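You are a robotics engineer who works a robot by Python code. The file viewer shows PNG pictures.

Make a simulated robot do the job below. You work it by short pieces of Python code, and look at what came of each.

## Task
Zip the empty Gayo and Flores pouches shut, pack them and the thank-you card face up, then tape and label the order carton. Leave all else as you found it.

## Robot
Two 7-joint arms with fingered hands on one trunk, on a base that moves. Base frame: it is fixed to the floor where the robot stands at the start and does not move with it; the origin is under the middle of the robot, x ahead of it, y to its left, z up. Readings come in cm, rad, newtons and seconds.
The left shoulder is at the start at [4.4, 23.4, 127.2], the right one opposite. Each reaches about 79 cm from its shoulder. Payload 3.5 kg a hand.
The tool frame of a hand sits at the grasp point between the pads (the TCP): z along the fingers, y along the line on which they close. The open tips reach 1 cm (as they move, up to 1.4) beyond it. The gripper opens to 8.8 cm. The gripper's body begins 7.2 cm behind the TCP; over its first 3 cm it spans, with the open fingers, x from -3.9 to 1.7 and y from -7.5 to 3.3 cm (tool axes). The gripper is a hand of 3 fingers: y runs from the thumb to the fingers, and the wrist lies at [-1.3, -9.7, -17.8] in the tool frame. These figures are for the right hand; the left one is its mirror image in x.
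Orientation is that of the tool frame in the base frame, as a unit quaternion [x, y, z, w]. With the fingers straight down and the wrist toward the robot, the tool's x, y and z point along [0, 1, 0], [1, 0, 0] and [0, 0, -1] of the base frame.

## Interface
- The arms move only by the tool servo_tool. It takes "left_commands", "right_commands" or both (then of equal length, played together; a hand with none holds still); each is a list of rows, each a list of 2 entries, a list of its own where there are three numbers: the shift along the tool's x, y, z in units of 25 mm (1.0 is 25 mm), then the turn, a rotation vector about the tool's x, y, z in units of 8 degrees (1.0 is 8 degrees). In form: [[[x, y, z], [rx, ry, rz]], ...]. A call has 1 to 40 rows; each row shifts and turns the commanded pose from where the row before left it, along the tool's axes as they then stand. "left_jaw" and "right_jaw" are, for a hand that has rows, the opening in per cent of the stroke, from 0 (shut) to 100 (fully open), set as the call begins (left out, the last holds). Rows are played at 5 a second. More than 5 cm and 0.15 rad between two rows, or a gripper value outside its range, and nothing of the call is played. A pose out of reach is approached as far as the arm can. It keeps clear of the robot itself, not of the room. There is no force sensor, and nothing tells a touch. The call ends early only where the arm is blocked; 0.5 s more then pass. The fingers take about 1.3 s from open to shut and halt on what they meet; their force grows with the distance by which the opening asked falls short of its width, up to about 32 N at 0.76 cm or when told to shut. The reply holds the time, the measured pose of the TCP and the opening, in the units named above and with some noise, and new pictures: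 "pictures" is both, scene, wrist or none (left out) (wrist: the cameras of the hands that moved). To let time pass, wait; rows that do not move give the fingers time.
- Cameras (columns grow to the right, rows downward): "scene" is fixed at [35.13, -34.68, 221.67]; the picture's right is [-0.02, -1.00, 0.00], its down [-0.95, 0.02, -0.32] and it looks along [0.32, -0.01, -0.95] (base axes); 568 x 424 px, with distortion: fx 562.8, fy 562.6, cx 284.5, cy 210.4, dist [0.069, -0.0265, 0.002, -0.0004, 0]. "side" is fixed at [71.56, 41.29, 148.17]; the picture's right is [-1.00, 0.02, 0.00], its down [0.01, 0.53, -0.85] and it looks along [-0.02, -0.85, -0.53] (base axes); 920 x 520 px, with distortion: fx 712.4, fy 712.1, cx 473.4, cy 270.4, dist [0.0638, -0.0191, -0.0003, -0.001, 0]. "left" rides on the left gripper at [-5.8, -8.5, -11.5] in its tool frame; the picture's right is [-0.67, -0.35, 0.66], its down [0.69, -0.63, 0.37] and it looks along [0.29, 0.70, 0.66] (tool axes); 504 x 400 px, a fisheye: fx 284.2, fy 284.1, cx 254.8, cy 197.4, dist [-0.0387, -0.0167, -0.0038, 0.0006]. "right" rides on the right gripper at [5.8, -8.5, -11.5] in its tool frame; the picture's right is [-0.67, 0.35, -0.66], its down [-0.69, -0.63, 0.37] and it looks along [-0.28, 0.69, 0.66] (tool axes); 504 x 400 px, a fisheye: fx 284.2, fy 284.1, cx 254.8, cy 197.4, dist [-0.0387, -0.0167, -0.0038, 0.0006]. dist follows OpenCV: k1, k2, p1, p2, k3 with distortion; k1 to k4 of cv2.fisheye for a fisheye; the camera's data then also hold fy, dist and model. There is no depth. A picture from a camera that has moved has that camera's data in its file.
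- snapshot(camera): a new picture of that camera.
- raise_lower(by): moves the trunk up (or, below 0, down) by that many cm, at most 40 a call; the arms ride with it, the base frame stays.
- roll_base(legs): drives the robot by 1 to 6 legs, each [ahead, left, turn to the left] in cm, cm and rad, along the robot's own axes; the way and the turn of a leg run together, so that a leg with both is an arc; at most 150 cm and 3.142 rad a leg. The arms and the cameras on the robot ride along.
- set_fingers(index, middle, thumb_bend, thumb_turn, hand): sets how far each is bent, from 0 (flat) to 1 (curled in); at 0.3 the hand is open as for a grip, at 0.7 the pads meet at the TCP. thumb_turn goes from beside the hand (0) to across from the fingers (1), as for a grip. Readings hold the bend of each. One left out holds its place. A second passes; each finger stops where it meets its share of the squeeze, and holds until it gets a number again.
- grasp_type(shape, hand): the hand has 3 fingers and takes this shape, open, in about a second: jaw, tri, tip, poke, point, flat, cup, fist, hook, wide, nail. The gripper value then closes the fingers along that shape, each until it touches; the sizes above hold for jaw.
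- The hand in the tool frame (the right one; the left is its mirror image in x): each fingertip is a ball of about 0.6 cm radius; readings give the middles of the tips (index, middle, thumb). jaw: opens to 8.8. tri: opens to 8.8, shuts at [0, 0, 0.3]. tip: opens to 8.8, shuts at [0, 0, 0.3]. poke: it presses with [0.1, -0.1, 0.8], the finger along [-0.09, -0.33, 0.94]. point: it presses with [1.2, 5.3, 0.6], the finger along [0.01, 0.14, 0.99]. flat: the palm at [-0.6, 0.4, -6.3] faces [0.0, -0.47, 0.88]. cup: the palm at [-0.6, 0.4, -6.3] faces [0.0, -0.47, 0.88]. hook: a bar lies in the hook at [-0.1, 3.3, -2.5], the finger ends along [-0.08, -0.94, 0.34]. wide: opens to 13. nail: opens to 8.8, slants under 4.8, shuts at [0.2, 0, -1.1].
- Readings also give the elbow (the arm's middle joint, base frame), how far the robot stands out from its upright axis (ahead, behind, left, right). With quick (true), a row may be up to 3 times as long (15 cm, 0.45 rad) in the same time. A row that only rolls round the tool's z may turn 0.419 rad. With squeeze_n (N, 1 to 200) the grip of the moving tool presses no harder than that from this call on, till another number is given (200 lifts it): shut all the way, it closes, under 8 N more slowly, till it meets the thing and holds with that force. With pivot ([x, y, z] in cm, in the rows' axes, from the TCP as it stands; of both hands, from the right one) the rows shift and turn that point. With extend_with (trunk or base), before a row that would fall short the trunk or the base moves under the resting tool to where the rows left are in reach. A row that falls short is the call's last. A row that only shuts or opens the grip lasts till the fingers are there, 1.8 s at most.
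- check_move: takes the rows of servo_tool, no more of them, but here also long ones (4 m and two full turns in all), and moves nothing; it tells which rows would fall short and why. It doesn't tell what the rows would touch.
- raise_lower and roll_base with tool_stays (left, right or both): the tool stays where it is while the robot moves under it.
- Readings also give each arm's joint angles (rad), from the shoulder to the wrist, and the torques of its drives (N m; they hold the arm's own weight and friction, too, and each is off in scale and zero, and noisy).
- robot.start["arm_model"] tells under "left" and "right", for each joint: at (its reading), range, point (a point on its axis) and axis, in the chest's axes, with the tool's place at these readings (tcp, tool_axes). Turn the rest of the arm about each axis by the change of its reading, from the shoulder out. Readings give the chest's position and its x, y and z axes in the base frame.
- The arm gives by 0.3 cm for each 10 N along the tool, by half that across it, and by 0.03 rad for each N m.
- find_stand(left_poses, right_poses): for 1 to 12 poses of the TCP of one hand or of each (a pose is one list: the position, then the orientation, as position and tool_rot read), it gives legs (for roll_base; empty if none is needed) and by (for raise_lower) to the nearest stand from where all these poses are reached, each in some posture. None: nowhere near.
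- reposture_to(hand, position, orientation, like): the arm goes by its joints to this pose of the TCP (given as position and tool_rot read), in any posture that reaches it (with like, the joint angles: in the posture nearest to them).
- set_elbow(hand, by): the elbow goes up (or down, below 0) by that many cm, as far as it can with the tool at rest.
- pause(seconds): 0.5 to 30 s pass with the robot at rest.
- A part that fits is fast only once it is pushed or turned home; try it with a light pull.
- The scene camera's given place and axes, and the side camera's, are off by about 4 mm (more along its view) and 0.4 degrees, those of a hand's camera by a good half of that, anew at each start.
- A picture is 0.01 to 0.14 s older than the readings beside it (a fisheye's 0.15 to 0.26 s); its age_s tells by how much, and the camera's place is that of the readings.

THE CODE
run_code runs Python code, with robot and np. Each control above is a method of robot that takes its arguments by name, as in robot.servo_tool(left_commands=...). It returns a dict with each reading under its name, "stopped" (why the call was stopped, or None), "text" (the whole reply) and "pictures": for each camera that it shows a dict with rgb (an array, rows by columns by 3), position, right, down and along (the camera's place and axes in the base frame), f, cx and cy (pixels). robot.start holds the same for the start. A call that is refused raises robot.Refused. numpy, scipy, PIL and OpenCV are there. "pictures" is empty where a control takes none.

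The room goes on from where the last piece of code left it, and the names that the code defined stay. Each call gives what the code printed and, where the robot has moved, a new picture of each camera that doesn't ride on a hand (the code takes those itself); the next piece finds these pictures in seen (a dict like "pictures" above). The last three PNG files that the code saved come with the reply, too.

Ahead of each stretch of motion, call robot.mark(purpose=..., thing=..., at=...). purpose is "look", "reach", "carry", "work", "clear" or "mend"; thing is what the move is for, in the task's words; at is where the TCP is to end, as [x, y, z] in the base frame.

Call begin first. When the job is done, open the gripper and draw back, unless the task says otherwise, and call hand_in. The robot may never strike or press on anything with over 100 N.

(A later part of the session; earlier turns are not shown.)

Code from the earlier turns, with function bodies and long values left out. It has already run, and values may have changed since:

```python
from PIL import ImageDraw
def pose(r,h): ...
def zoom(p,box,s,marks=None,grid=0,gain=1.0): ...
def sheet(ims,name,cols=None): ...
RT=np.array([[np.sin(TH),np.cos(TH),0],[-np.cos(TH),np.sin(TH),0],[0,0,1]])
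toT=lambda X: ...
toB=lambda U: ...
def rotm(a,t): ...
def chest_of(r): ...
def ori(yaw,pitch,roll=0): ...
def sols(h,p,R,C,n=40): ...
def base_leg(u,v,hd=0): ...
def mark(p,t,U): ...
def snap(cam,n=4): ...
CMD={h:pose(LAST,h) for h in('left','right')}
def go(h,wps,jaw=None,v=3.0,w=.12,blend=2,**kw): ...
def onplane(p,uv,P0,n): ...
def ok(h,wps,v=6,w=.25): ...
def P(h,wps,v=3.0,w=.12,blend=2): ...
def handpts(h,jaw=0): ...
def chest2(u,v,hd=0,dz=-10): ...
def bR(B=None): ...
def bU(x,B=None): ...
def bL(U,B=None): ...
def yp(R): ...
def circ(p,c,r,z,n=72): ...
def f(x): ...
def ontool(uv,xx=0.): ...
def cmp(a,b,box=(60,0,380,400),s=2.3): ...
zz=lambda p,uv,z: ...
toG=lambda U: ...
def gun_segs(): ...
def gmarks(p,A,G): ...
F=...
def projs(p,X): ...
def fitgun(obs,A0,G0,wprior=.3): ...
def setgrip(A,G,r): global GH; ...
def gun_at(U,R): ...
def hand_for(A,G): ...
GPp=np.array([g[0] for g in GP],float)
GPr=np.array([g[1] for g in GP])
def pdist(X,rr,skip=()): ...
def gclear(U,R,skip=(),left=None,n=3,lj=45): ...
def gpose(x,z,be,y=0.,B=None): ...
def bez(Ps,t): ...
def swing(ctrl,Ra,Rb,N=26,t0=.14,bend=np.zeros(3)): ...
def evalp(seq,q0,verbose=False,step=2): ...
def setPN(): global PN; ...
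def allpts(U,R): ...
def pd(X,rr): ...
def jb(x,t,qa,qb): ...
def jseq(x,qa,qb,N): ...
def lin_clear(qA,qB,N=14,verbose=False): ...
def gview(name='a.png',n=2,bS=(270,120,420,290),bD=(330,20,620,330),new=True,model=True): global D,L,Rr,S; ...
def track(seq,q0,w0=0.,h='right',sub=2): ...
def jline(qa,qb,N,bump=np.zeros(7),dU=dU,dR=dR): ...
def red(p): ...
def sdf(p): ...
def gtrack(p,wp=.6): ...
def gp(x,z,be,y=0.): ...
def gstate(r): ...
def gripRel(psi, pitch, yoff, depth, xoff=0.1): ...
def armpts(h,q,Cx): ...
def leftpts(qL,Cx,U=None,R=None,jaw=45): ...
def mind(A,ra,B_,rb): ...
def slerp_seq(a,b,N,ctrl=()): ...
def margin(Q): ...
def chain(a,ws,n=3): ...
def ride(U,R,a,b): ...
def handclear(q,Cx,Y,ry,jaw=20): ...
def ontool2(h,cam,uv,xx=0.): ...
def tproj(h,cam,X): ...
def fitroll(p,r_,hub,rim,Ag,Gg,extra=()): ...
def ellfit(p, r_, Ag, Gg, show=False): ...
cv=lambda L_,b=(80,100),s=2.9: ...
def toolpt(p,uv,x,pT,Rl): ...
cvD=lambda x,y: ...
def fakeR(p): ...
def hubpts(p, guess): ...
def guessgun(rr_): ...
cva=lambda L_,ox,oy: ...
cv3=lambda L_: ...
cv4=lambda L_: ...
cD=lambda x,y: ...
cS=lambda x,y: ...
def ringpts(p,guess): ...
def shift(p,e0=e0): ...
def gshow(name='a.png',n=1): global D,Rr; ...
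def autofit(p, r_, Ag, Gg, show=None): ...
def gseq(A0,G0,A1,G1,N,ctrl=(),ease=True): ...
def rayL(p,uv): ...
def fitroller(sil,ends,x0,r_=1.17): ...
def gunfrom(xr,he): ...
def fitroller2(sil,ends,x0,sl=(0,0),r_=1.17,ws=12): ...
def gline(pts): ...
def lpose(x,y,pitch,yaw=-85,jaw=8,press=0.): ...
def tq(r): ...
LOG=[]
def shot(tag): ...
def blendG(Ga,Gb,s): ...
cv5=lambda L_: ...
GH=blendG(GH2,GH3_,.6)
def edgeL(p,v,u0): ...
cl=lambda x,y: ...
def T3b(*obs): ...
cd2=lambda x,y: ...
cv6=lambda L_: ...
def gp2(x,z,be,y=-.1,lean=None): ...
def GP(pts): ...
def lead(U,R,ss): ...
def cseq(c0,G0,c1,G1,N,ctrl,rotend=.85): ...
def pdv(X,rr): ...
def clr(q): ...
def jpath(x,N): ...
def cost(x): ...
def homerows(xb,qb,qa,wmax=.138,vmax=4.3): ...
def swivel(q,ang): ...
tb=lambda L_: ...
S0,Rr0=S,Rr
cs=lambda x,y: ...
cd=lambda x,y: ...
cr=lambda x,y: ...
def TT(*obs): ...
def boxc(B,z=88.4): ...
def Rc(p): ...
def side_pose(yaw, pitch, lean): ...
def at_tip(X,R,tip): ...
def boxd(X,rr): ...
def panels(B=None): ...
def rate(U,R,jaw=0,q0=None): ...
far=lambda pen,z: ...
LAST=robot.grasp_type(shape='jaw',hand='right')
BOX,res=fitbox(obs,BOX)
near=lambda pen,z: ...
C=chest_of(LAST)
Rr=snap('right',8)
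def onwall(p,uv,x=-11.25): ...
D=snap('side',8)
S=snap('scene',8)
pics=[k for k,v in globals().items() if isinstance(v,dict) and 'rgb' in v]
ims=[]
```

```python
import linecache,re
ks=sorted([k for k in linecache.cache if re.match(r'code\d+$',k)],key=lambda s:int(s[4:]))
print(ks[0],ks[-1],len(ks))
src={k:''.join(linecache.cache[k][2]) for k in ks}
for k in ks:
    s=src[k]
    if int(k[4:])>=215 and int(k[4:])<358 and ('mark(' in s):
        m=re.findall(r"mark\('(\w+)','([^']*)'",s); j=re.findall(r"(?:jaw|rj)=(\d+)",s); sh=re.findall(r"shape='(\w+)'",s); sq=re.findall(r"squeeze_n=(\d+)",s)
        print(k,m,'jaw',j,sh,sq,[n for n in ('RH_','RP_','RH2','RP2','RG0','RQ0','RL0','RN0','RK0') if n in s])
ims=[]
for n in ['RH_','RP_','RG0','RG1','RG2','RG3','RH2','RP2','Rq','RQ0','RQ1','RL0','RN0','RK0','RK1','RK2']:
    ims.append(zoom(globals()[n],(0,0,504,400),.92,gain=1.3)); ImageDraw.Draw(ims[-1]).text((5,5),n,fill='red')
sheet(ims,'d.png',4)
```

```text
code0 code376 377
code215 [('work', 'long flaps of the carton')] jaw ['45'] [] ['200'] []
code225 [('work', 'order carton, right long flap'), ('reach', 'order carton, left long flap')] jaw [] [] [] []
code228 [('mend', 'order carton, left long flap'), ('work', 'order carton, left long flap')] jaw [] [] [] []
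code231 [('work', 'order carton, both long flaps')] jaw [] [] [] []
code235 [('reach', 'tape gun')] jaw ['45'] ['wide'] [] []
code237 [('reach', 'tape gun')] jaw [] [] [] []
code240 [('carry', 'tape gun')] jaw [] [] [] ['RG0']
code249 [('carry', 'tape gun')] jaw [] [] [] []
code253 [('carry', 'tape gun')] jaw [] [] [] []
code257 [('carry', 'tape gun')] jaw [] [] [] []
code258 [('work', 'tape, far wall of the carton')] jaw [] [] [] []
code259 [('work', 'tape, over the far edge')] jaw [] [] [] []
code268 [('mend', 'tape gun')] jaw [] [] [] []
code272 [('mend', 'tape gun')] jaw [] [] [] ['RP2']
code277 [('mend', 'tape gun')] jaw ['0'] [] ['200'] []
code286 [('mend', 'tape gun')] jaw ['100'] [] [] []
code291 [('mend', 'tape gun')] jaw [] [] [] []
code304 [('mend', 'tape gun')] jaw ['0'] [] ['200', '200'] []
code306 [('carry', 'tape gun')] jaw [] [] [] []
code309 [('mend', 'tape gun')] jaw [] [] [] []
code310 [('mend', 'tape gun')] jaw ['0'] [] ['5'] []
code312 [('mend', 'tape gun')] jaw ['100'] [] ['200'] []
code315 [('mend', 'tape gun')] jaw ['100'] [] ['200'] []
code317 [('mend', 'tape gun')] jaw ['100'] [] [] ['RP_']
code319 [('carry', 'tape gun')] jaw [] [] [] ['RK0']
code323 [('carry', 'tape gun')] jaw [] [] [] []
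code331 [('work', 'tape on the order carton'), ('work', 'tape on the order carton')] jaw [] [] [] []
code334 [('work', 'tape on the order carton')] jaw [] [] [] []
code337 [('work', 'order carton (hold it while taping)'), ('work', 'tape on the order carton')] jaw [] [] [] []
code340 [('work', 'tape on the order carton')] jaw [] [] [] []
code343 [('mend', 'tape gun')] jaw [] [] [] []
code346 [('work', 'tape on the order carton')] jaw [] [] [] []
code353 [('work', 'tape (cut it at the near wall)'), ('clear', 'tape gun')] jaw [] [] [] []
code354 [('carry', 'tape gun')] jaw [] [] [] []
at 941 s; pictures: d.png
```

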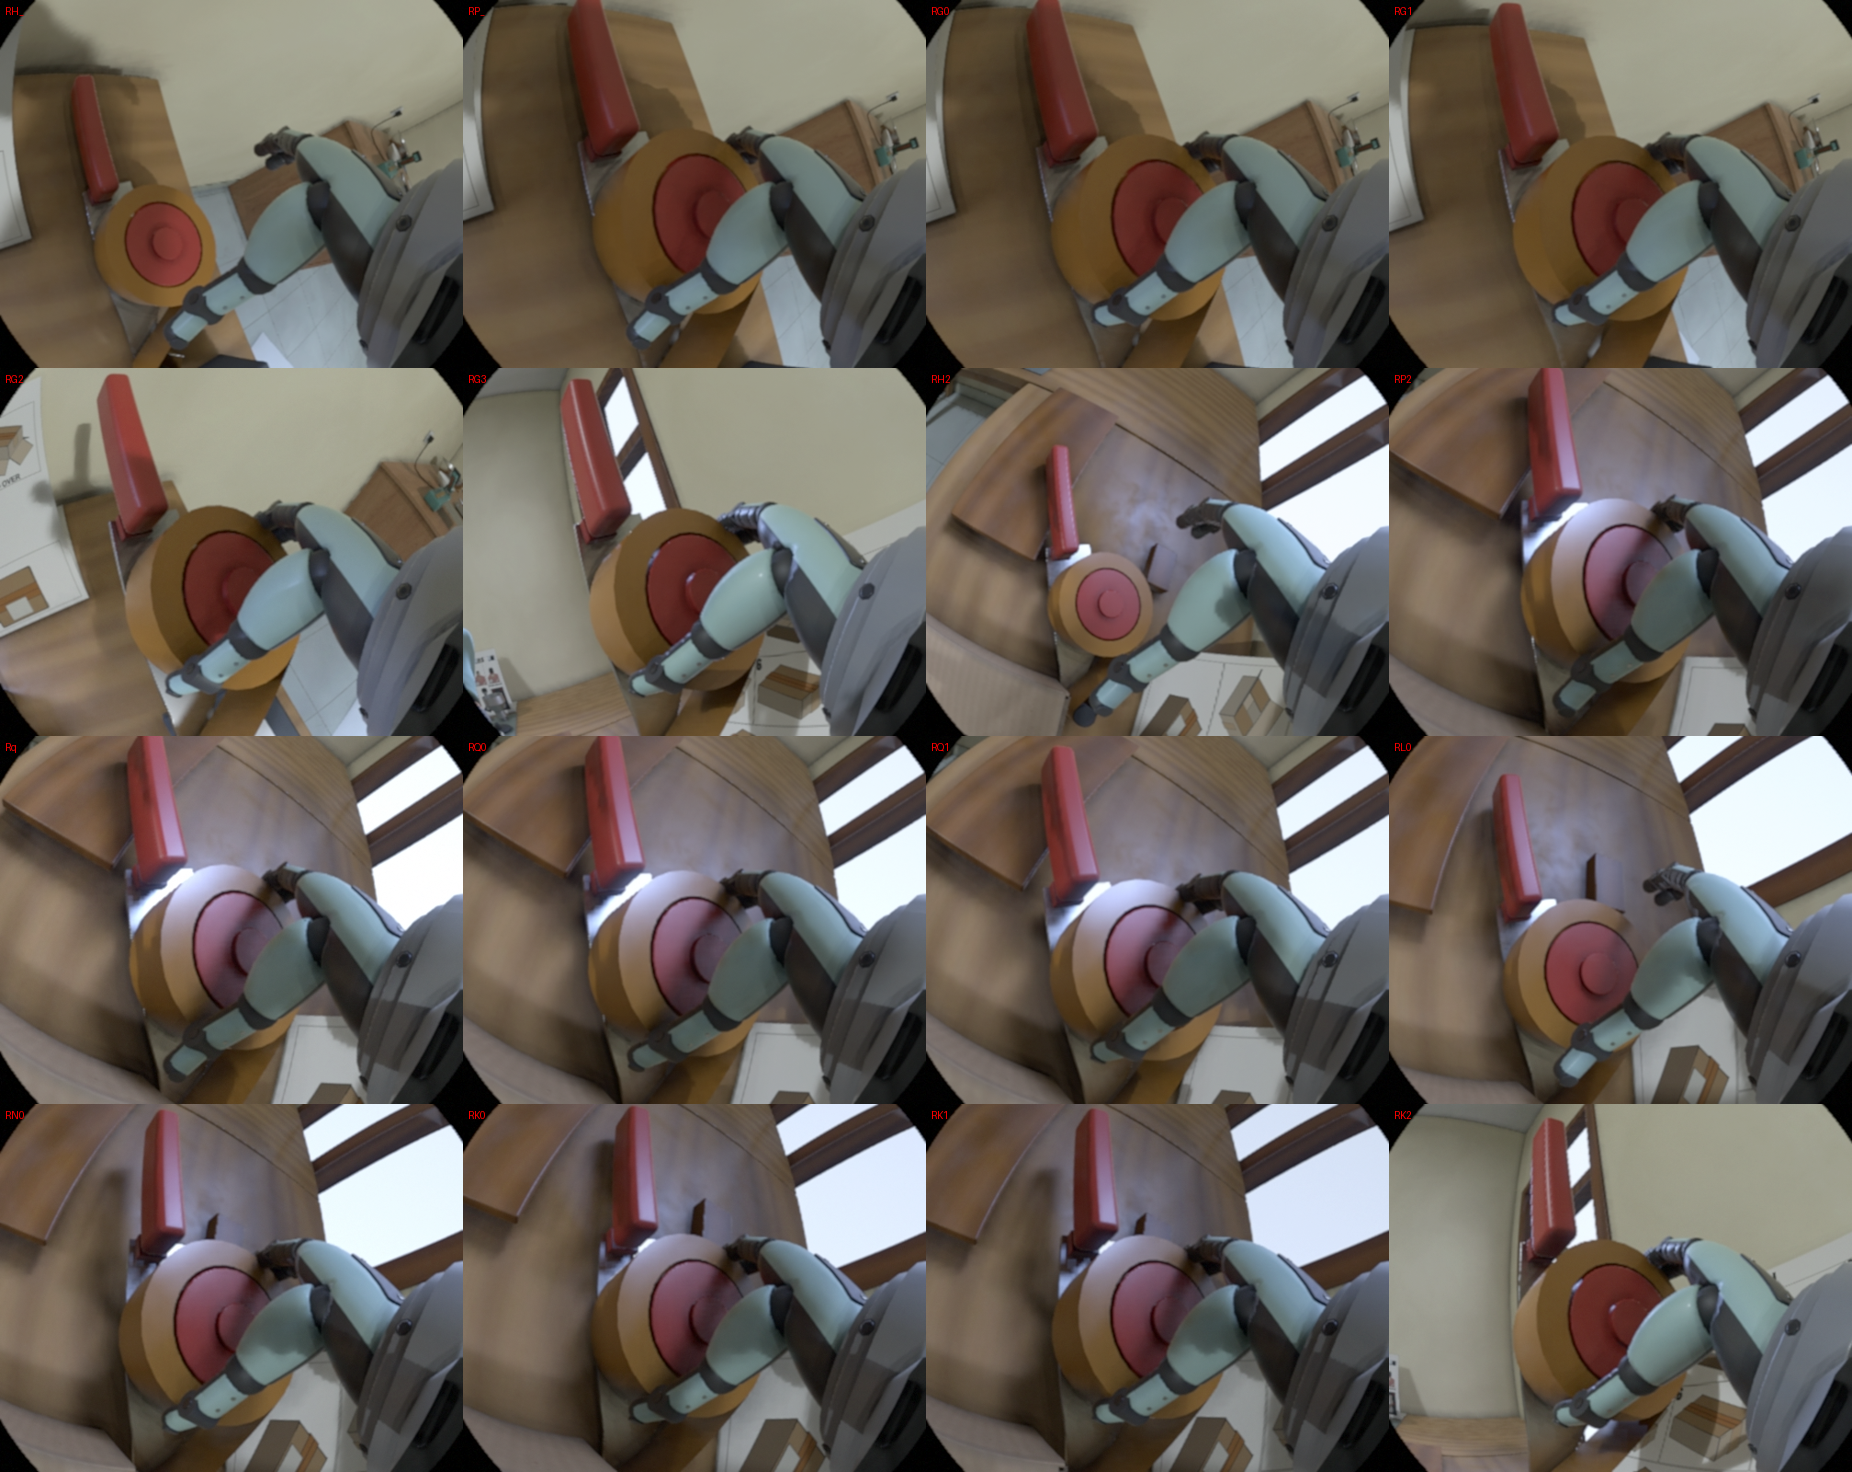

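```python
a=Rr['rgb'].astype(float); sub=a[250:380,165:315]; lo,hi=np.percentile(sub,(2,93)); e=np.clip((a-lo)/(hi-lo),0,1)*255
sheet([zoom(e.astype(np.uint8),(165,240,325,385),8,grid=10)],'a.png')
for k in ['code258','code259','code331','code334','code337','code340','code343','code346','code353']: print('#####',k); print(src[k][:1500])
```

```text
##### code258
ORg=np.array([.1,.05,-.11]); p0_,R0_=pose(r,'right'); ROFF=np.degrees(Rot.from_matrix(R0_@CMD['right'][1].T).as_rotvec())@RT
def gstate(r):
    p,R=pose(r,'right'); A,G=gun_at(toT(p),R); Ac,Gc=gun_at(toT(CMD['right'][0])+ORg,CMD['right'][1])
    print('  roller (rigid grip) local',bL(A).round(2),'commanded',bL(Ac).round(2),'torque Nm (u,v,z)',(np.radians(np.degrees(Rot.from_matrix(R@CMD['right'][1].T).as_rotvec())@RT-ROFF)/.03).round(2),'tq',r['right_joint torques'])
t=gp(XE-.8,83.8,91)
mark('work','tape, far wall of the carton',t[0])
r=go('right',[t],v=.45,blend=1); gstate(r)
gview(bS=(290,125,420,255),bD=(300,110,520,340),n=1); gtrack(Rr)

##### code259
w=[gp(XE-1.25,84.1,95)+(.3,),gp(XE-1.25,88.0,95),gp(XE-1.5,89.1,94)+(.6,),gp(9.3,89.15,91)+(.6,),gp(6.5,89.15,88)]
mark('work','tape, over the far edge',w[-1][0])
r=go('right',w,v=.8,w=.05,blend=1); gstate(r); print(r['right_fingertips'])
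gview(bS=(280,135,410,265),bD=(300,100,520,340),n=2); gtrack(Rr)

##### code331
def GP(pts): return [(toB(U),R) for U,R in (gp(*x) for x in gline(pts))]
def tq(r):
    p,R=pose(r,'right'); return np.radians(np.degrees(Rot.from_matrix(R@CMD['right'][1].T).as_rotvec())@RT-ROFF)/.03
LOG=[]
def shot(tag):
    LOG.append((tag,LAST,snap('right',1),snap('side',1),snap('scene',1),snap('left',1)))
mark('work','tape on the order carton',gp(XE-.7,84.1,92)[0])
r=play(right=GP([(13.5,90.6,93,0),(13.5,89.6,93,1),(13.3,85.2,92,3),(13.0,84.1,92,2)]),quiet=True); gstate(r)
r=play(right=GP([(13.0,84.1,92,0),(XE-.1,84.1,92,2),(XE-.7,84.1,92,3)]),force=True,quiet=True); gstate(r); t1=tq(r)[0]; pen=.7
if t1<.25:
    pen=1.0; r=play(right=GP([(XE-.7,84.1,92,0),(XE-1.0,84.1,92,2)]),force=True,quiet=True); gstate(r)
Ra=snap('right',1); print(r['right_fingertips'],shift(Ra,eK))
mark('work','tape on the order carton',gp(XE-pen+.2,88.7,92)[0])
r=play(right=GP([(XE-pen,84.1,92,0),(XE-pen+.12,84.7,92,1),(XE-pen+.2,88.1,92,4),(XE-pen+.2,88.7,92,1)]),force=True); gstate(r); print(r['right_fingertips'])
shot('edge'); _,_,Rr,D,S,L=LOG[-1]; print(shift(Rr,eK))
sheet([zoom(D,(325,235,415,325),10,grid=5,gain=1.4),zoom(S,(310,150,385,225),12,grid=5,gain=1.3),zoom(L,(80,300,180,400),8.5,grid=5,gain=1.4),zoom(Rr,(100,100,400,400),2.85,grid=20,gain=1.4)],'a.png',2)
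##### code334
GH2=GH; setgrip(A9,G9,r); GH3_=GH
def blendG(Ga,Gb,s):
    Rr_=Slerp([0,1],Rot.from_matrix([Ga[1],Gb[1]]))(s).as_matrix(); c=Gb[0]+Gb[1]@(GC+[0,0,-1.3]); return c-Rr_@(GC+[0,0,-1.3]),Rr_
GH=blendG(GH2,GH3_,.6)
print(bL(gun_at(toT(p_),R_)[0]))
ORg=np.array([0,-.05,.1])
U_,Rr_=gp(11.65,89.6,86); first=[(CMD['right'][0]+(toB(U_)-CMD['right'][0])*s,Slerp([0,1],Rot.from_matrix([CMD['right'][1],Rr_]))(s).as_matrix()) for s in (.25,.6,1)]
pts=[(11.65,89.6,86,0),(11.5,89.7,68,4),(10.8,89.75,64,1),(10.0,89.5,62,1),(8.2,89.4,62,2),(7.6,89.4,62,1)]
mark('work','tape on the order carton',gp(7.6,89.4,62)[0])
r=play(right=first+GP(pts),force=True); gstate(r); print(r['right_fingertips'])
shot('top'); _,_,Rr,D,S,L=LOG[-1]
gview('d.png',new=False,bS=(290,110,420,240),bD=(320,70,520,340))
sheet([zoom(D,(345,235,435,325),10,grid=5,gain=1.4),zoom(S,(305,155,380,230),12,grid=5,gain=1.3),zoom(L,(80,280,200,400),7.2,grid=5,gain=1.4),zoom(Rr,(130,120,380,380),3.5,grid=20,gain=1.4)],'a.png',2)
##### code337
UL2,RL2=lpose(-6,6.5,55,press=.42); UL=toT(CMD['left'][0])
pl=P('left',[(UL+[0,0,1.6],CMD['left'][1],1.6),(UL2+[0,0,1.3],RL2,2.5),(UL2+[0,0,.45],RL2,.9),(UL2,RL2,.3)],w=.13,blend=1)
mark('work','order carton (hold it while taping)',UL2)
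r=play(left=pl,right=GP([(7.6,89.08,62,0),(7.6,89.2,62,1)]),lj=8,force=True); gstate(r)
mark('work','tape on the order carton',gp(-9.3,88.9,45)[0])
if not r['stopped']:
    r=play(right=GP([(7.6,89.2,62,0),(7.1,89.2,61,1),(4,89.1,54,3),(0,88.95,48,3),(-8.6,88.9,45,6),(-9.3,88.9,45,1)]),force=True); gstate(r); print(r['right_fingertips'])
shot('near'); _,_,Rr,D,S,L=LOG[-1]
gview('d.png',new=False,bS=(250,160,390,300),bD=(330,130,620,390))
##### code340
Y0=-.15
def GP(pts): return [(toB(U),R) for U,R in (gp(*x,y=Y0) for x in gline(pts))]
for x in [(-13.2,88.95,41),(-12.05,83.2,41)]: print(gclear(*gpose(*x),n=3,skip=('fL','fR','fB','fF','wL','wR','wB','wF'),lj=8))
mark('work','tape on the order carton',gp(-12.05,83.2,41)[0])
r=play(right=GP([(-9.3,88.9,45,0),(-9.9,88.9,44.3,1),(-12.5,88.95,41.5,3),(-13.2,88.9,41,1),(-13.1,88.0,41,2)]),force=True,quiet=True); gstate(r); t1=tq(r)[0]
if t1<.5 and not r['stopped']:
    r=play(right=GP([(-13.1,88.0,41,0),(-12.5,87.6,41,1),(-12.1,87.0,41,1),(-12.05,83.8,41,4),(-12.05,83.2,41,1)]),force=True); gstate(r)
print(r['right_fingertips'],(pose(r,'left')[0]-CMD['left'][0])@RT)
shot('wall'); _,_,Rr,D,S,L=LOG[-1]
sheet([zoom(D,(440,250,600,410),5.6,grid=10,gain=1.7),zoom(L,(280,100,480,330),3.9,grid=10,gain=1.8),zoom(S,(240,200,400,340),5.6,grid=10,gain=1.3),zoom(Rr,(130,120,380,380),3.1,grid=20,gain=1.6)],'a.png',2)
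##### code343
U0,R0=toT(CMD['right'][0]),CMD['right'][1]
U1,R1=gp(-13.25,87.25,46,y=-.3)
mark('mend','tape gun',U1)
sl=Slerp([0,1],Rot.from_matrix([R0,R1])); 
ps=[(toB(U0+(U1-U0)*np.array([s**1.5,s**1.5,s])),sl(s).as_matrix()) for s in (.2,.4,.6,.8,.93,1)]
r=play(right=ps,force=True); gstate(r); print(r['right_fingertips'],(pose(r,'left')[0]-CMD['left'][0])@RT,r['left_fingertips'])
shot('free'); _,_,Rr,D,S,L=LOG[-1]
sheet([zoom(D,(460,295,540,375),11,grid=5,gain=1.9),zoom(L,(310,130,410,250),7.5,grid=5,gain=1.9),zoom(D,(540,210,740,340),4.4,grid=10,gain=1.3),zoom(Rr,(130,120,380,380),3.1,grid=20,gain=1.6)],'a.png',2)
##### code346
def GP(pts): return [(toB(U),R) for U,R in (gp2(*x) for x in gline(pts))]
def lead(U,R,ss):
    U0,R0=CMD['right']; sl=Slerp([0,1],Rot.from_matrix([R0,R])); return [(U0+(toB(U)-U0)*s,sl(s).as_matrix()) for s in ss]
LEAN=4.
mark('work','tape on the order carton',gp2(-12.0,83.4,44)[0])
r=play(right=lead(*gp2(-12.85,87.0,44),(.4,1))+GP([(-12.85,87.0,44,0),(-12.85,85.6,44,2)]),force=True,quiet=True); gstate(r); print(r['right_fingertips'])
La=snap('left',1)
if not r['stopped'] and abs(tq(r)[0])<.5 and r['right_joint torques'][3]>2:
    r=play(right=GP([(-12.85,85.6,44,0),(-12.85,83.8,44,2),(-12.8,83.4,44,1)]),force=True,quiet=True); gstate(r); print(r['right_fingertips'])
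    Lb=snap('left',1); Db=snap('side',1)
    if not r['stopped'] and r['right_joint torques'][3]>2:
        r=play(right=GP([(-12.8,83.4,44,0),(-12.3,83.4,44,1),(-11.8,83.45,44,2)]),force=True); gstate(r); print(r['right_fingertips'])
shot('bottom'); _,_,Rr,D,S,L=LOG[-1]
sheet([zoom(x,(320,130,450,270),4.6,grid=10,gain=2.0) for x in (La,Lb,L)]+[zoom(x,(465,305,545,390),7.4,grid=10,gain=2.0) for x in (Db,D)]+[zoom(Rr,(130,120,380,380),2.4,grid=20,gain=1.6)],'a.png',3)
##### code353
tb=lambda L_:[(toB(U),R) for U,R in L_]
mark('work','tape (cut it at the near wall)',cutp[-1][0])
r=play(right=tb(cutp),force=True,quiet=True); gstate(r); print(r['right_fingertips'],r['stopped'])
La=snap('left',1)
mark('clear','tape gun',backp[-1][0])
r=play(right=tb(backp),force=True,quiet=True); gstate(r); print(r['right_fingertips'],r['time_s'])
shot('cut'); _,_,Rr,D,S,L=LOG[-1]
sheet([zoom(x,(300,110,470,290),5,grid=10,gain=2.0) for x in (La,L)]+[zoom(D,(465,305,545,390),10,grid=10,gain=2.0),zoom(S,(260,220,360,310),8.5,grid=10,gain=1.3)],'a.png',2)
at 941 s; pictures: a.png
```

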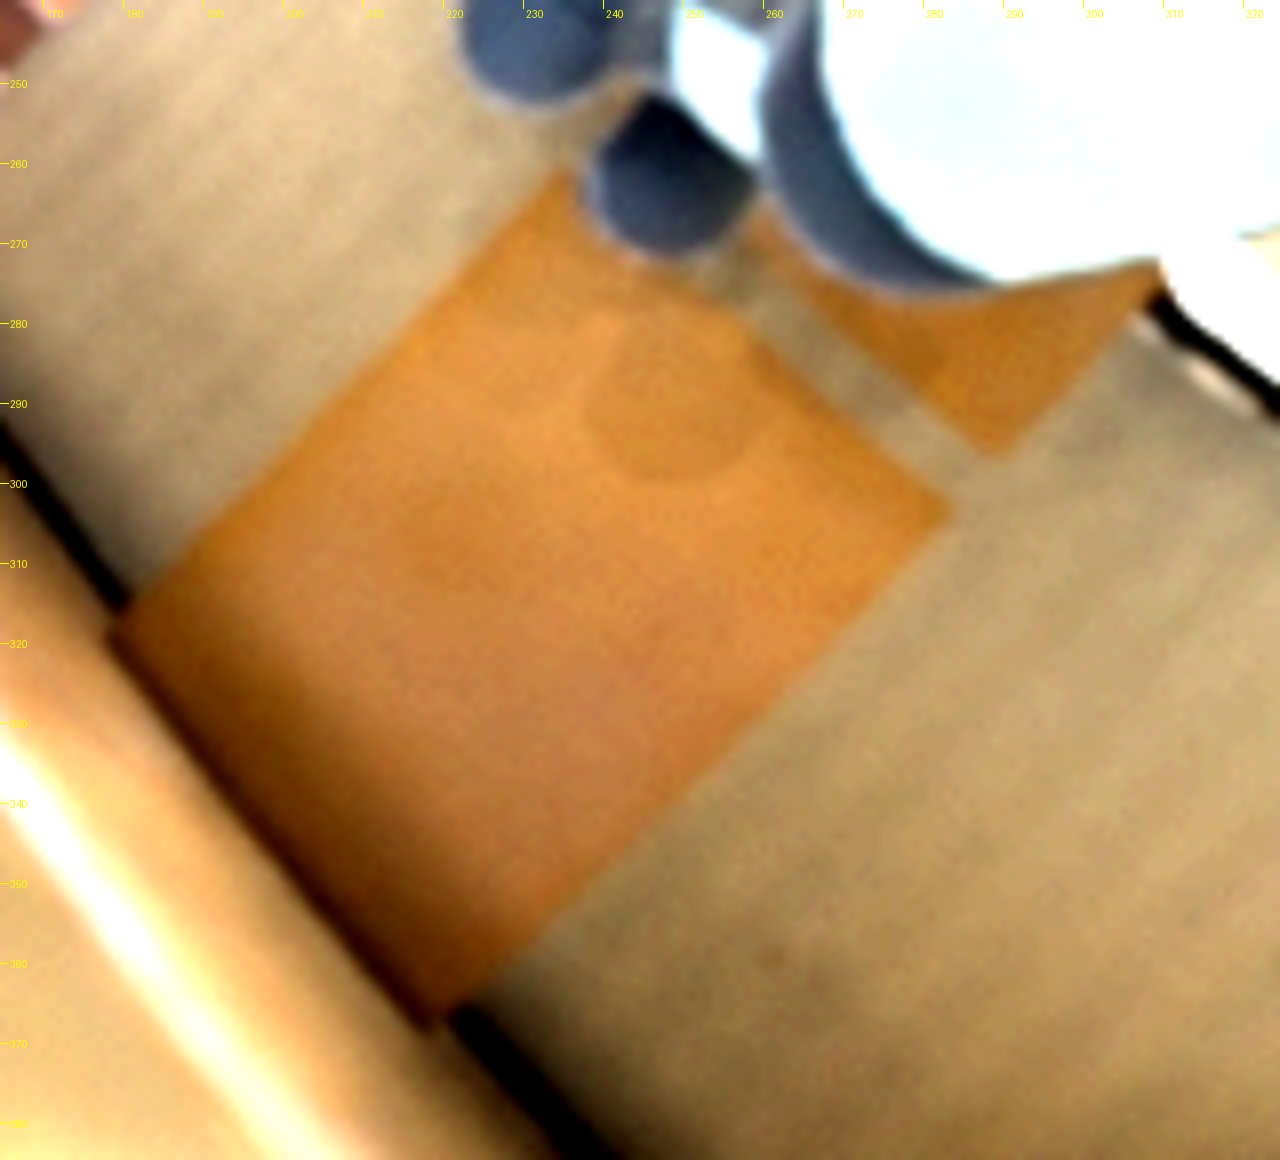

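```python
L0_=LOG[0][5]
print('bottle',zz(L0_,(461.5,114),0),'paper',[zz(L0_,uv,0)[:2] for uv in [(448,125),(393,106),(404,92),(368,74)]])
print('base edge',[zz(L0_,uv,z)[:2] for uv,z in [((466,255),10),((466,255),25),((490,283),10)]])
print('table leg',zz(D,(590,470),0),zz(S,(392,372),0))
print(LAST['stands out'], robot.start['stands out'])
sheet([zoom(L0_,(340,40,504,320),3.2,grid=20,gain=1.4),zoom(D,(540,230,800,520),3.1,grid=20,gain=1.6),zoom(S,(190,280,330,380),5,grid=20,gain=1.6),zoom(S0,(0,0,568,424),1.5,grid=50,gain=1.3)],'b.png',2)
```

```text
bottle [ 98.53 -48.39   0.  ] paper [array([ 99.48, -39.49]), array([127.18, -28.83]), array([129.01, -38.5 ]), array([155.35, -34.98])]
base edge [array([53.78, -8.83]), array([51.63, -6.97]), array([ 40.76, -10.93])]
table leg [109.84   9.62   0.  ] [91.16  4.77  0.  ]
[55.7, 26.4, 30.2, 32.7] [53.0, 25.2, 32.1, 60.0]
at 941 s; pictures: b.png
```

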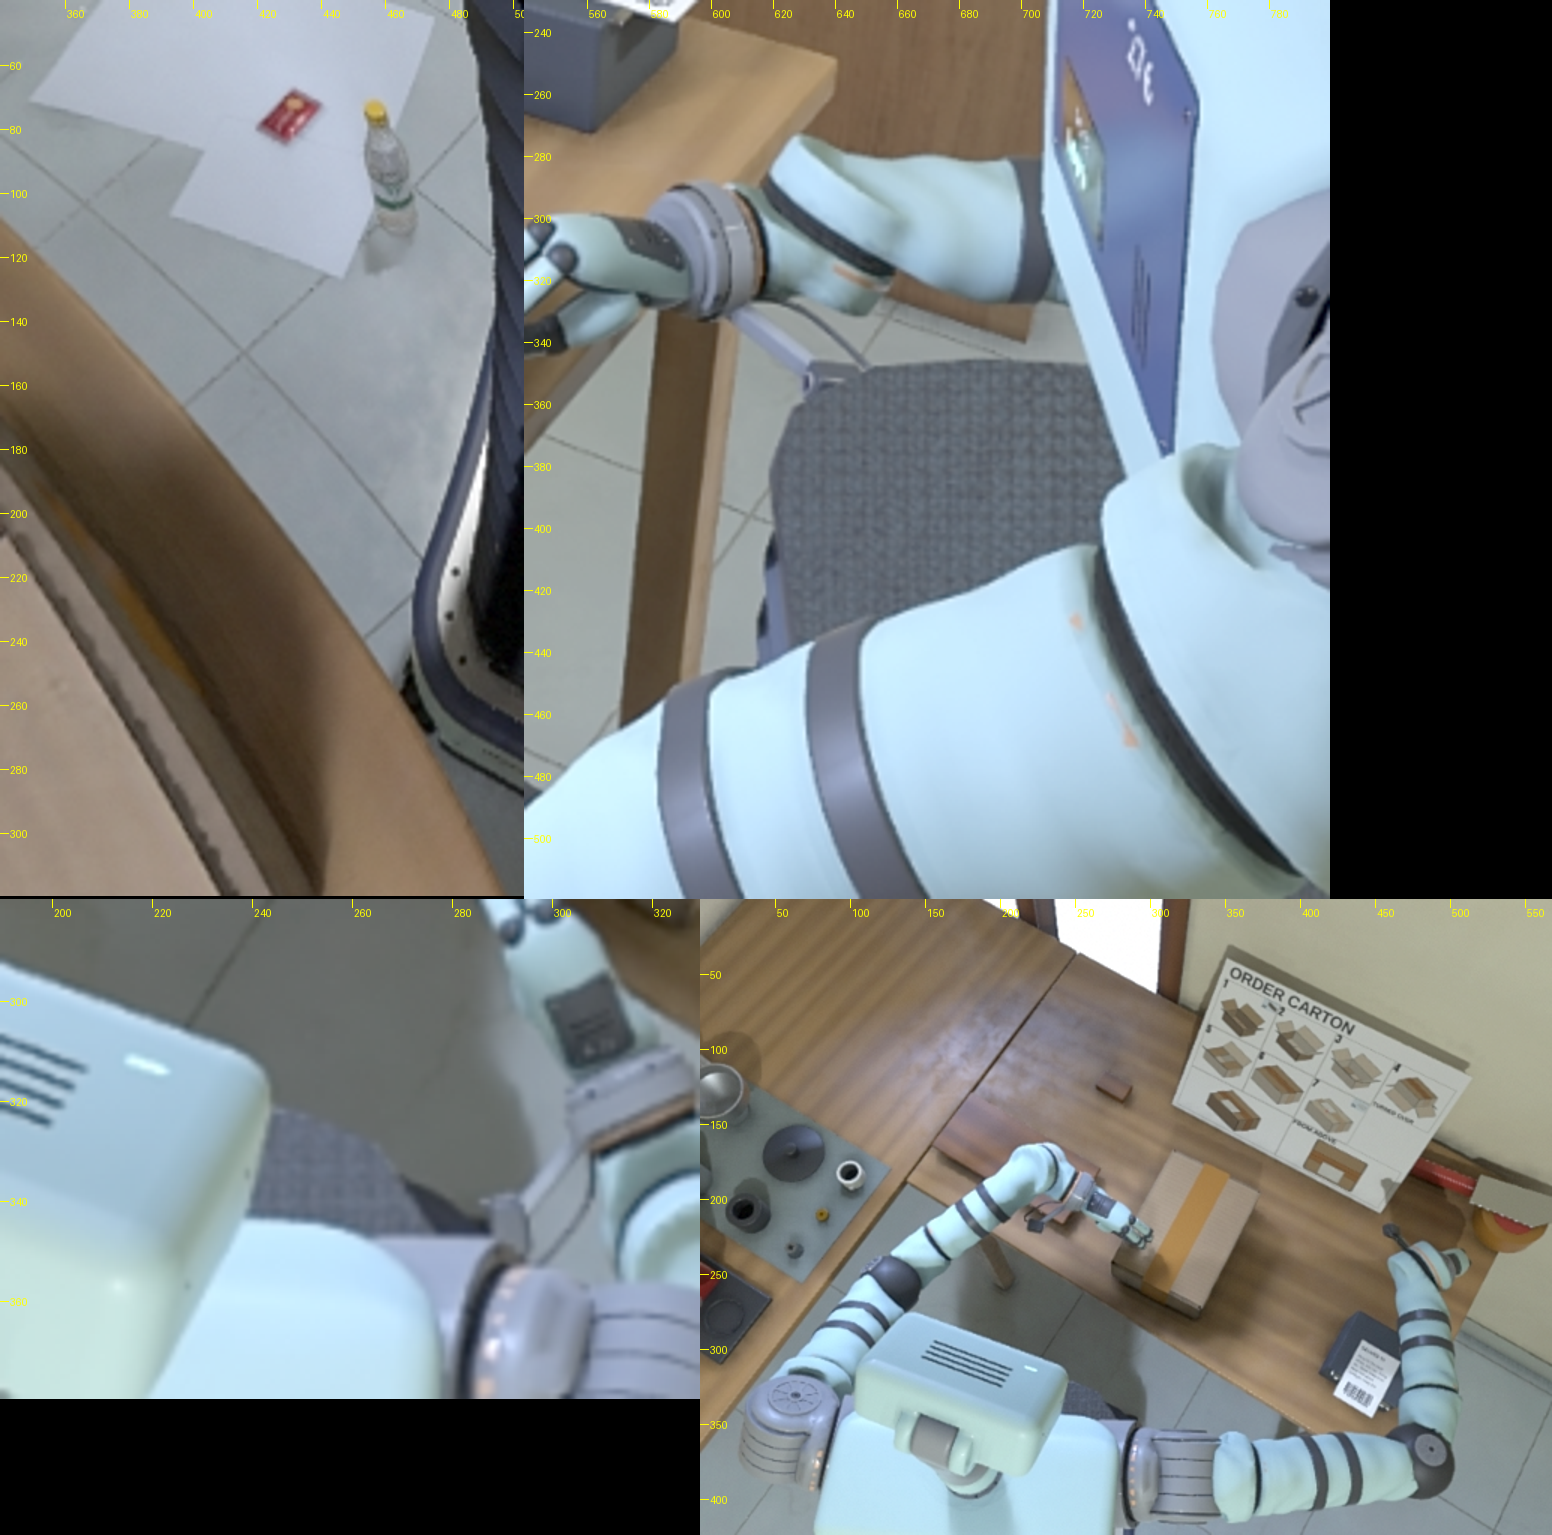

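```python
def aabb(X,lo,hi): return np.linalg.norm(np.maximum(np.maximum(np.array(lo)-X,X-np.array(hi)),0),axis=1)
def world(X,rr,Cx=None,left=None,skip=()):
    o={'box':boxd(X,rr),'disp':aabb(X,(78.4,8,79),(90,19.2,87.4))-rr,'label':aabb(X,(81,4.9,87.2),(87.7,15,87.6))-rr,'table':aabb(X,(0,0,70),(95,57,79.85))-rr,'shelf':aabb(X,(1,7,79),(28.7,19.4,82.55))-rr,'wall':57-X[:,1]-rr}
    p0,a,b=panels()['sign']; s=np.clip((X-p0)@a/(a@a),0,1); t=np.clip((X-p0-s[:,None]*a)@b/(b@b),0,1); o['sign']=np.linalg.norm(X-p0-s[:,None]*a-t[:,None]*b,axis=1)-rr
    if left is not None: o['left']=(np.linalg.norm(X[:,None]-left[0][None],axis=2)-rr[:,None]-left[1][None]).min(1)
    if Cx is not None:
        e=(np.array([toB(x) for x in X])-Cx[0])@Cx[1]; o['chest']=np.linalg.norm(np.maximum(np.abs(e-[0,0,-7])-[9,14.5,13],0),axis=1)-rr
    return {k:(round(float(v.min()),1),int(v.argmin())) for k,v in o.items() if k not in skip}
def worst(ds,n=4):
    o={}
    for i,d in enumerate(ds):
        for k,v in d.items():
            if k not in o or v[0]<o[k][0]: o[k]=v+(i,)
    return sorted(o.items(),key=lambda kv:kv[1][0])[:n]
def hpts(U,R,jaw,h='right'):
    hp,hr=handpts(h,jaw); return U+hp@(RT.T@R).T,hr
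def gunw(theta,yaw=0.):   # working attitude: travel toward -v, handle theta above the travel direction
    t=np.radians(theta); a=np.array([0,-np.cos(t),np.sin(t)]); b=np.array([0,np.sin(t),np.cos(t)]); return rotm([0,0,1],np.radians(yaw))@np.c_[a,b,np.cross(a,b)]
hb=lambda a: 1.9+(a-17)*(.55-1.9)/12.3
GHp=(np.array([-20.7,-hb(20.7),.0]),np.eye(3))   # planned root pinch: tool x=a, y=b, z=c
def show(h,U,R,Cx,n=14): return [(round(float(m),2),q.round(2).tolist()) for m,q,e in sols(h,toB(U),R,Cx,n)][:3]
for st in [(60,-38,28,-20),(60,-37,30,-19)]:
    Cx=chest2(*st); print(st,'rescue')
    for pit in (90,85,80): print('  ',pit,show('right',np.array([79.1,50.1,82.4]),ori(5,pit),Cx))
    print('   left',show('left',toT(CMD['left'][0]),CMD['left'][1],Cx))
for st in [(60,-38,28,-8),(60,-37,30,-8)]:
    Cx=chest2(*st); print(st,'run'); print('   left',show('left',toT(CMD['left'][0]),CMD['left'][1],Cx))
    GH=GHp
    for A,th in [((48.9,27.7,83),97),((48.8,24,89.6),75),((48.5,10,89.6),45),((48.4,5,89.6),22),((48.4,2.7,88),10),((48.4,2.7,82.6),10),((48.4,2.7,82.6),45)]:
        G=gunw(th); U,R=hand_for(np.array(A),G); X,hr=hpts(U,R,20); Xg=np.array(A)+GPp@G.T
        print('  ',th,U.round(0),worst([world(X,hr,Cx)],2),worst([world(Xg,GPr,Cx,skip=('box','table'))],1),show('right',U,R,Cx)[:2])
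```

```text
(60, -38, 28, -20) rescue
   90 [(0.16, [1.44, 0.97, -1.19, 0.2, -1.7, 0.96, 2.78]), (0.16, [1.42, 0.96, -0.97, 0.19, 1.75, -0.99, 0.16]), (0.16, [1.4, 0.82, 0.74, 0.19, 0.18, -1.1, 0.04])]
   85 [(0.58, [1.52, 0.58, 1.76, 0.62, 1.95, 1.06, 2.21]), (0.58, [1.27, 0.63, 1.0, 0.61, 0.1, -1.23, -0.04]), (0.57, [1.12, 0.96, -0.17, 0.6, 1.07, -1.11, 0.35])]
   80 [(0.75, [1.28, 1.24, -1.2, 0.79, 1.58, -0.68, 0.57]), (0.74, [1.1, 0.66, 0.68, 0.78, 0.44, -1.23, 0.1]), (0.12, [1.44, 1.26, -1.58, 0.79, -1.64, 0.55, -2.88])]
   left [(1.06, [1.63, 0.66, -1.42, 1.27, -0.57, 1.16, 1.23]), (0.55, [1.14, 0.21, -0.32, 1.25, 2.32, -1.85, -0.51]), (0.48, [2.0, 0.59, -2.08, 1.27, -2.29, -1.23, -1.73])]
(60, -37, 30, -19) rescue
   90 [(0.52, [1.12, 0.86, 0.27, 0.56, 0.77, -1.28, 0.26])]
   85 [(0.72, [1.01, 1.1, -0.4, 0.75, 1.26, -1.05, 0.48]), (0.03, [1.74, 1.17, -2.49, 0.76, -0.53, 0.4, 2.97])]
   80 [(0.85, [0.9, 0.83, 0.3, 0.88, 0.78, -1.2, 0.33]), (0.26, [1.41, 1.34, -1.64, 0.9, -1.69, 0.49, -2.74])]
   left [(0.95, [1.42, 0.54, -1.08, 1.24, -1.01, 1.29, 1.39]), (0.55, [1.13, 0.17, -0.33, 1.23, 2.31, -1.87, -0.53]), (0.48, [1.98, 0.54, -2.08, 1.24, -2.28, -1.24, -1.74])]
(60, -38, 28, -8) run
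   left [(0.66, [1.35, 0.31, -1.41, 0.69, -0.74, 1.47, 0.88]), (0.4, [1.07, 0.0, -0.11, 0.68, 2.11, -1.98, -0.94]), (0.05, [1.48, -0.35, 1.8, 0.69, 1.84, 2.47, 0.12])]
   97 [ 49.  32. 103.] [('box', (11.1, 13, 0)), ('sign', (12.5, 7, 0))] [('sign', (4.6, 14, 0))] [(1.01, [1.13, 1.17, -1.32, 1.5, -1.1, -0.38, -1.8]), (1.0, [1.1, 1.16, -1.26, 1.5, 1.86, 0.35, 1.13])]
   75 [ 49.  20. 110.] [('box', (15.5, 14, 0)), ('disp', (17.4, 15, 0))] [('sign', (15.6, 16, 0))] [(0.52, [0.4, 0.61, -0.13, 1.99, 0.69, -0.42, 1.61]), (0.49, [0.98, 1.31, -1.15, 2.02, 2.04, 0.75, 0.31])]
   45 [ 48.  -4. 105.] [('chest', (9.5, 17, 0)), ('box', (12.9, 13, 0))] [('shelf', (18.2, 2, 0))] [(0.13, [-0.22, 0.19, -0.36, 2.39, 1.79, -0.23, -0.6]), (0.12, [-0.16, 0.35, -0.44, 2.39, -0.35, 0.05, 1.46])]
   22 [ 48. -14.  99.] [('chest', (4.6, 17, 0)), ('table', (13.8, 15, 0))] [('chest', (11.0, 41, 0))] [(0.32, [-0.55, -0.06, -0.39, 2.19, 2.43, -1.0, -1.43]), (0.31, [-0.34, 0.34, -0.62, 2.21, -0.47, 0.65, 0.69])]
   10 [ 48. -17.  93.] [('chest', (9.9, 14, 0)), ('table', (13.4, 15, 0))] [('chest', (8.5, 41, 0))] [(0.52, [-0.37, 0.31, -0.65, 1.99, -0.66, 0.99, 0.42]), (0.5, [0.16, 0.71, -1.26, 2.01, 0.32, 1.08, -0.53])]
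   10 [ 48. -17.  88.] [('chest', (12.9, 5, 0)), ('table', (13.0, 15, 0))] [('chest', (11.2, 41, 0))] [(0.73, [-0.28, 0.33, -0.71, 1.77, -0.56, 1.15, 0.2]), (0.2, [0.02, 0.58, -1.11, 1.78, -2.48, -1.17, -2.8])]
   45 [ 48. -11.  98.] [('chest', (3.9, 17, 0)), ('box', (14.3, 12, 0))] [('chest', (14.4, 41, 0))] [(0.27, [-0.58, -0.06, -0.42, 2.24, 2.29, -0.69, -1.16]), (0.26, [-0.37, 0.33, -0.64, 2.26, -0.07, 0.39, 0.77])]
(60, -37, 30, -8) run
   left [(0.67, [1.33, 0.29, -1.33, 0.7, -0.84, 1.48, 0.91]), (0.39, [1.07, -0.02, -0.15, 0.69, 2.13, -1.98, -0.93])]
   97 [ 49.  32. 103.] [('box', (11.1, 13, 0)), ('sign', (12.5, 7, 0))] [('sign', (4.6, 14, 0))] [(0.95, [0.53, 0.66, -0.12, 1.56, 1.22, -0.48, 1.42]), (0.92, [1.16, 1.25, -1.4, 1.59, -1.0, -0.47, -1.81])]
   75 [ 49.  20. 110.] [('box', (15.5, 14, 0)), ('disp', (17.4, 15, 0))] [('sign', (15.6, 16, 0))] [(0.46, [0.33, 0.46, 0.02, 2.05, 0.88, -0.56, 1.37]), (0.43, [0.93, 1.37, -1.13, 2.09, 2.04, 0.8, 0.27])]
   45 [ 48.  -4. 105.] [('chest', (8.2, 17, 0)), ('box', (12.9, 13, 0))] [('shelf', (18.2, 2, 0))] [(0.09, [-0.23, 0.33, -0.43, 2.43, -0.52, 0.06, 1.57]), (0.09, [-0.21, 0.38, -0.46, 2.43, -2.5, -0.07, -2.65])]
   22 [ 48. -14.  99.] [('chest', (3.7, 17, 0)), ('table', (13.8, 15, 0))] [('chest', (10.2, 41, 0))] [(0.3, [-0.61, -0.06, -0.4, 2.21, 2.46, -1.01, -1.47]), (0.28, [-0.18, 0.59, -0.86, 2.24, 0.23, 0.69, -0.03])]
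   10 [ 48. -17.  93.] [('chest', (9.1, 14, 0)), ('table', (13.4, 15, 0))] [('chest', (7.7, 41, 0))] [(0.49, [-0.03, 0.65, -1.1, 2.02, 0.14, 1.0, -0.37]), (0.26, [-0.62, -0.09, -0.37, 2.0, 2.61, -1.36, -1.68])]
   10 [ 48. -17.  88.] [('chest', (11.9, 5, 0)), ('table', (13.0, 15, 0))] [('chest', (10.6, 41, 0))] [(0.72, [-0.09, 0.54, -1.02, 1.79, -0.09, 1.16, -0.24]), (0.18, [-0.03, 0.57, -1.09, 1.8, -2.5, -1.18, -2.82])]
   45 [ 48. -11.  98.] [('chest', (2.8, 17, 0)), ('box', (14.3, 12, 0))] [('chest', (13.5, 41, 0))] [(0.24, [-0.42, 0.34, -0.65, 2.27, -0.05, 0.42, 0.69]), (0.23, [-0.3, 0.48, -0.76, 2.28, -2.44, -0.49, -2.71])]
at 941 s; pictures: none, as the robot has not moved
```

```python
def sim(h,wps,jaw,v=4,w=.14,blend=3,left=True,gun=False,skip=(),gskip=(),seq=None):
    Cx=chest_of(LAST); q0=np.array(LAST[h+'_joint angles']); oh='left' if h=='right' else 'right'
    global C; C=Cx
    seq=seq or [(toT(p),R) for p,R in P(h,wps,v=v,w=w,blend=blend)]
    e,Q=track(seq,q0,h=h,w0=.05)
    a,ra=armpts(oh,np.array(LAST[oh+'_joint angles']),Cx); X,hr=hpts(toT(CMD[oh][0]),CMD[oh][1],10,oh); OT=(np.vstack([a,X]),np.r_[ra,hr])
    dh=[];da=[];dg=[]
    for (U,R),q in zip(seq,Q[1:]):
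        X,hr=hpts(U,R,jaw,h); dh.append(world(X,hr,Cx,OT,skip)); a,ra=armpts(h,q,Cx); da.append(world(a[5:],ra[5:],None,OT))
        if gun: A,G=gun_at(U,R); dg.append(world(A+GPp@G.T,GPr,Cx,OT,gskip))
    print('rows',len(seq),'err %.2f'%e,'margin',margin(Q),'end q',Q[-1].round(2),'max dq',np.abs(np.diff(Q,axis=0)).max().round(2)); print(' hand',worst(dh)); print(' arm',worst(da,3))
    if gun: print(' gun',worst(dg))
    return seq
wps=[(np.array([53,-.2,87]),ori(50,34)),(np.array([61.5,3,88.5]),ori(42,40)),(np.array([65,15,94.]),ori(25,60)),(np.array([66,29,104.]),ori(4,84))]
o_=ok('right',wps); print(o_); seq=sim('right',wps,55,v=4.5)
```

```text
(False, [1, 3, 6, 9], 'right hand would fall short: row 7, 8, 9 (row 7: joint 1, 5 at its end (1 is at the shoulder); short by 2.8 cm and 0.087 rad; another posture of the arm reaches the last pose; with extend_with the robot looks for a place from which the rows are in reach)')
rows 14 err 2.60 margin [0.38 0.54 2.04 0.03 0.75 0.99 1.39] end q [ 0.4   1.27  0.17  1.97  1.49 -1.86  1.35] max dq 0.71
 hand [('box', (0.9, 1, 2)), ('table', (3.4, 9, 0)), ('left', (6.7, 1, 0)), ('chest', (9.3, 17, 1))]
 arm [('table', (8.8, 8, 0)), ('label', (9.3, 0, 10)), ('disp', (11.6, 0, 10))]
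at 943 s; pictures: scene, side
```

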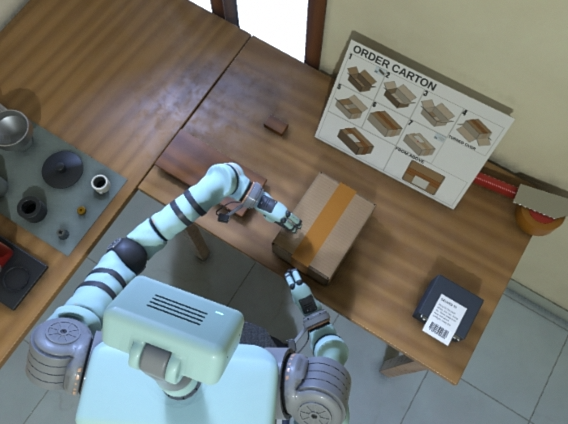

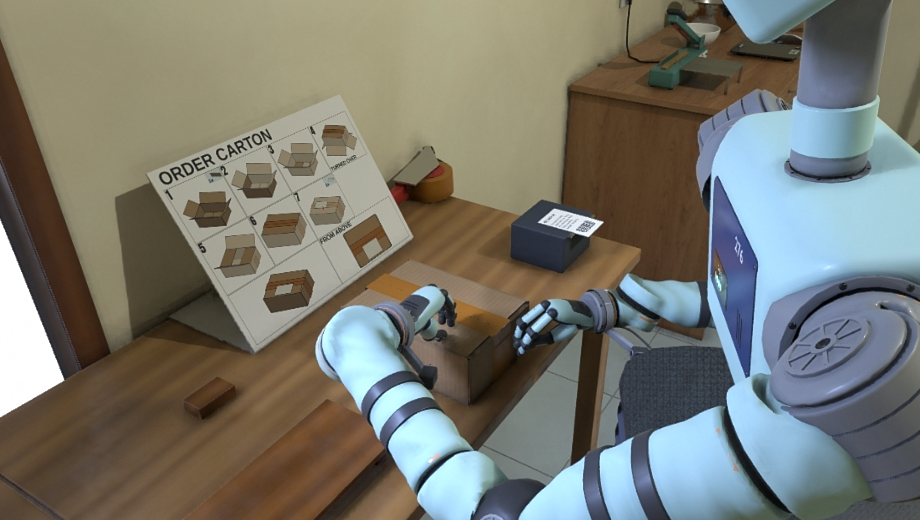

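```python
cands=[[(np.array([53,-.3,86.8]),ori(55,34)),(np.array([61.5,3.5,88]),ori(55,38)),(np.array([64,18,91.]),ori(45,52)),(np.array([66,32,101.]),ori(15,80))],
[(np.array([53,-.3,86.8]),ori(55,36)),(np.array([61.5,3.5,88]),ori(60,45)),(np.array([63,20,91.]),ori(50,62)),(np.array([66,33,101.]),ori(20,84))],
[(np.array([53,-.3,86.8]),ori(50,32)),(np.array([61.5,3.5,87.5]),ori(40,28)),(np.array([65,20,90.]),ori(20,35)),(np.array([66,33,101.]),ori(8,70))]]
for w_ in cands: print(ok('right',w_)); sim('right',w_,55,v=4.5)
```

```text
(False, [1, 3, 6, 9], 'right hand would fall short: row 8, 9 (row 8: joint 1, 5 at its end (1 is at the shoulder); short by 3.4 cm and 0.14 rad; another posture of the arm reaches the last pose; with extend_with the robot looks for a place from which the rows are in reach)')
rows 15 err 0.00 margin [0.46 0.56 2.16 0.19 0.6  1.5  1.4 ] end q [ 0.3   1.36  0.08  1.86  1.38 -1.36  0.98] max dq 0.44
 hand [('box', (0.8, 1, 2)), ('table', (3.4, 9, 0)), ('label', (5.1, 15, 6)), ('disp', (5.7, 14, 6))]
 arm [('label', (5.3, 8, 6)), ('disp', (6.8, 8, 6)), ('table', (8.6, 8, 0))]
(True, [1, 3, 6, 9], 'every row is in reach')
rows 15 err 0.00 margin [0.46 0.56 2.2  0.17 0.69 1.66 1.4 ] end q [ 0.42  1.52 -0.14  1.75  1.55 -1.2   0.82] max dq 0.32
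 hand [('box', (0.6, 1, 3)), ('table', (3.4, 9, 0)), ('label', (5.9, 15, 5)), ('disp', (6.7, 14, 6))]
 arm [('label', (6.1, 8, 5)), ('disp', (7.5, 8, 6)), ('table', (8.7, 8, 0))]
(False, [1, 3, 6, 9], 'right hand would fall short: row 8, 9 (row 8: joint 5 at its end (1 is at the shoulder); short by 0.4 cm and 0.017 rad; another posture of the arm reaches the last pose; with extend_with the robot looks for a place from which the rows are in reach)')
rows 15 err 0.00 margin [0.42 0.39 1.95 0.19 0.51 0.98 1.33] end q [ 0.53  0.52  0.55  1.97  0.93 -1.88  0.66] max dq 0.67
 hand [('box', (0.8, 1, 2)), ('table', (3.3, 9, 0)), ('disp', (5.4, 14, 7)), ('label', (5.6, 15, 7))]
 arm [('table', (4.7, 0, 12)), ('label', (5.0, 0, 14)), ('disp', (5.2, 0, 14))]
at 946 s; pictures: scene, side
```

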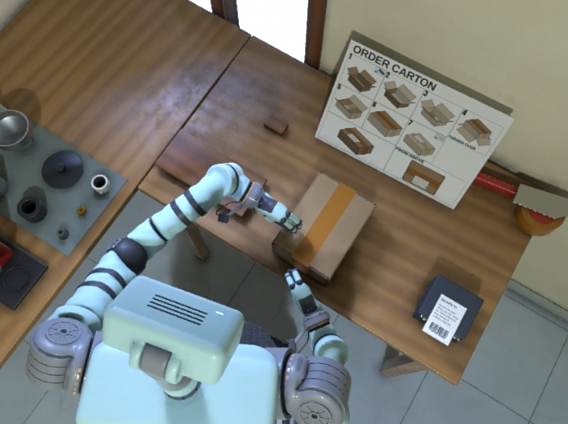

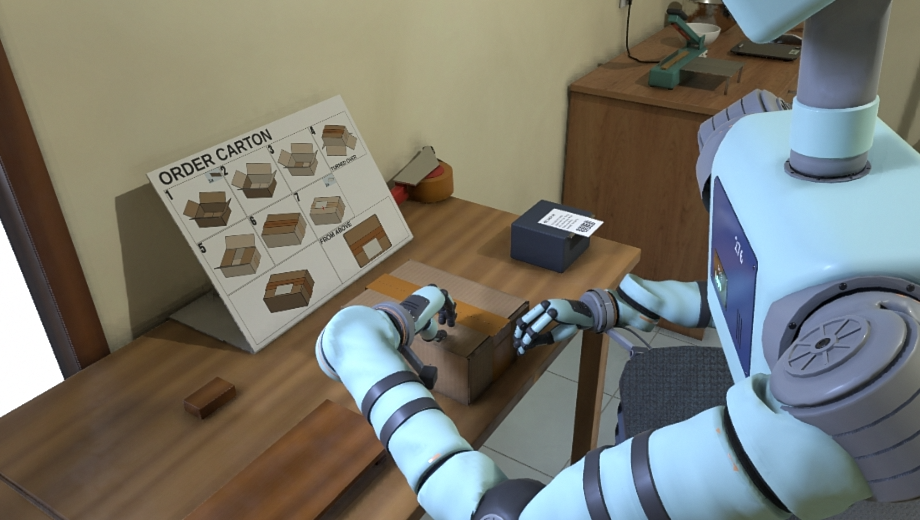

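```python
wps=[(np.array([53,-1.2,86.8]),ori(55,36)),(np.array([62.5,2.2,88]),ori(60,45)),(np.array([63.5,20,91.5]),ori(50,62)),(np.array([66,34,102.]),ori(20,84))]
o_=ok('right',wps); print(o_); sim('right',wps,55,v=4.5)
if o_[0]:
    mark('mend','tape gun',wps[-1][0])
    r=go('right',wps,jaw=55,v=4.5,w=.14,blend=3); print(r['right_fingertips'])
print(base_leg(60,-37,29))
```

```text
(True, [1, 3, 7, 10], 'every row is in reach')
rows 16 err 0.00 margin [0.41 0.56 2.15 0.16 0.66 1.62 1.4 ] end q [ 0.49  1.51 -0.17  1.7   1.58 -1.24  0.8 ] max dq 0.29
 hand [('box', (1.0, 1, 3)), ('table', (3.4, 9, 0)), ('label', (6.3, 15, 6)), ('disp', (6.8, 14, 6))]
 arm [('label', (6.5, 8, 6)), ('disp', (8.2, 8, 6)), ('table', (8.8, 8, 0))]
t 952.6 stopped: None
  right tcp [ 66.01  33.96 101.99] z [-0.04  0.1  -0.99] y [-0.34  0.93  0.11] w 1.5 bend [0.75, 0.75, 0.8, 1.0] 
     q [ 0.54  1.59 -0.29  1.72  1.59 -1.14  0.81] elb [ 89.   1. 116.]
   off right [ 0.01 -0.04 -0.01] [0.02 0.05 0.16]
[[0.5, -0.07, -0.4], [-0.92, 0.1, -0.72], [-0.12, 0.82, -0.56]]
[-7.48081977978622, -10.857400626276885, 0.0467696054615141]
at 953 s; pictures: scene, side
```

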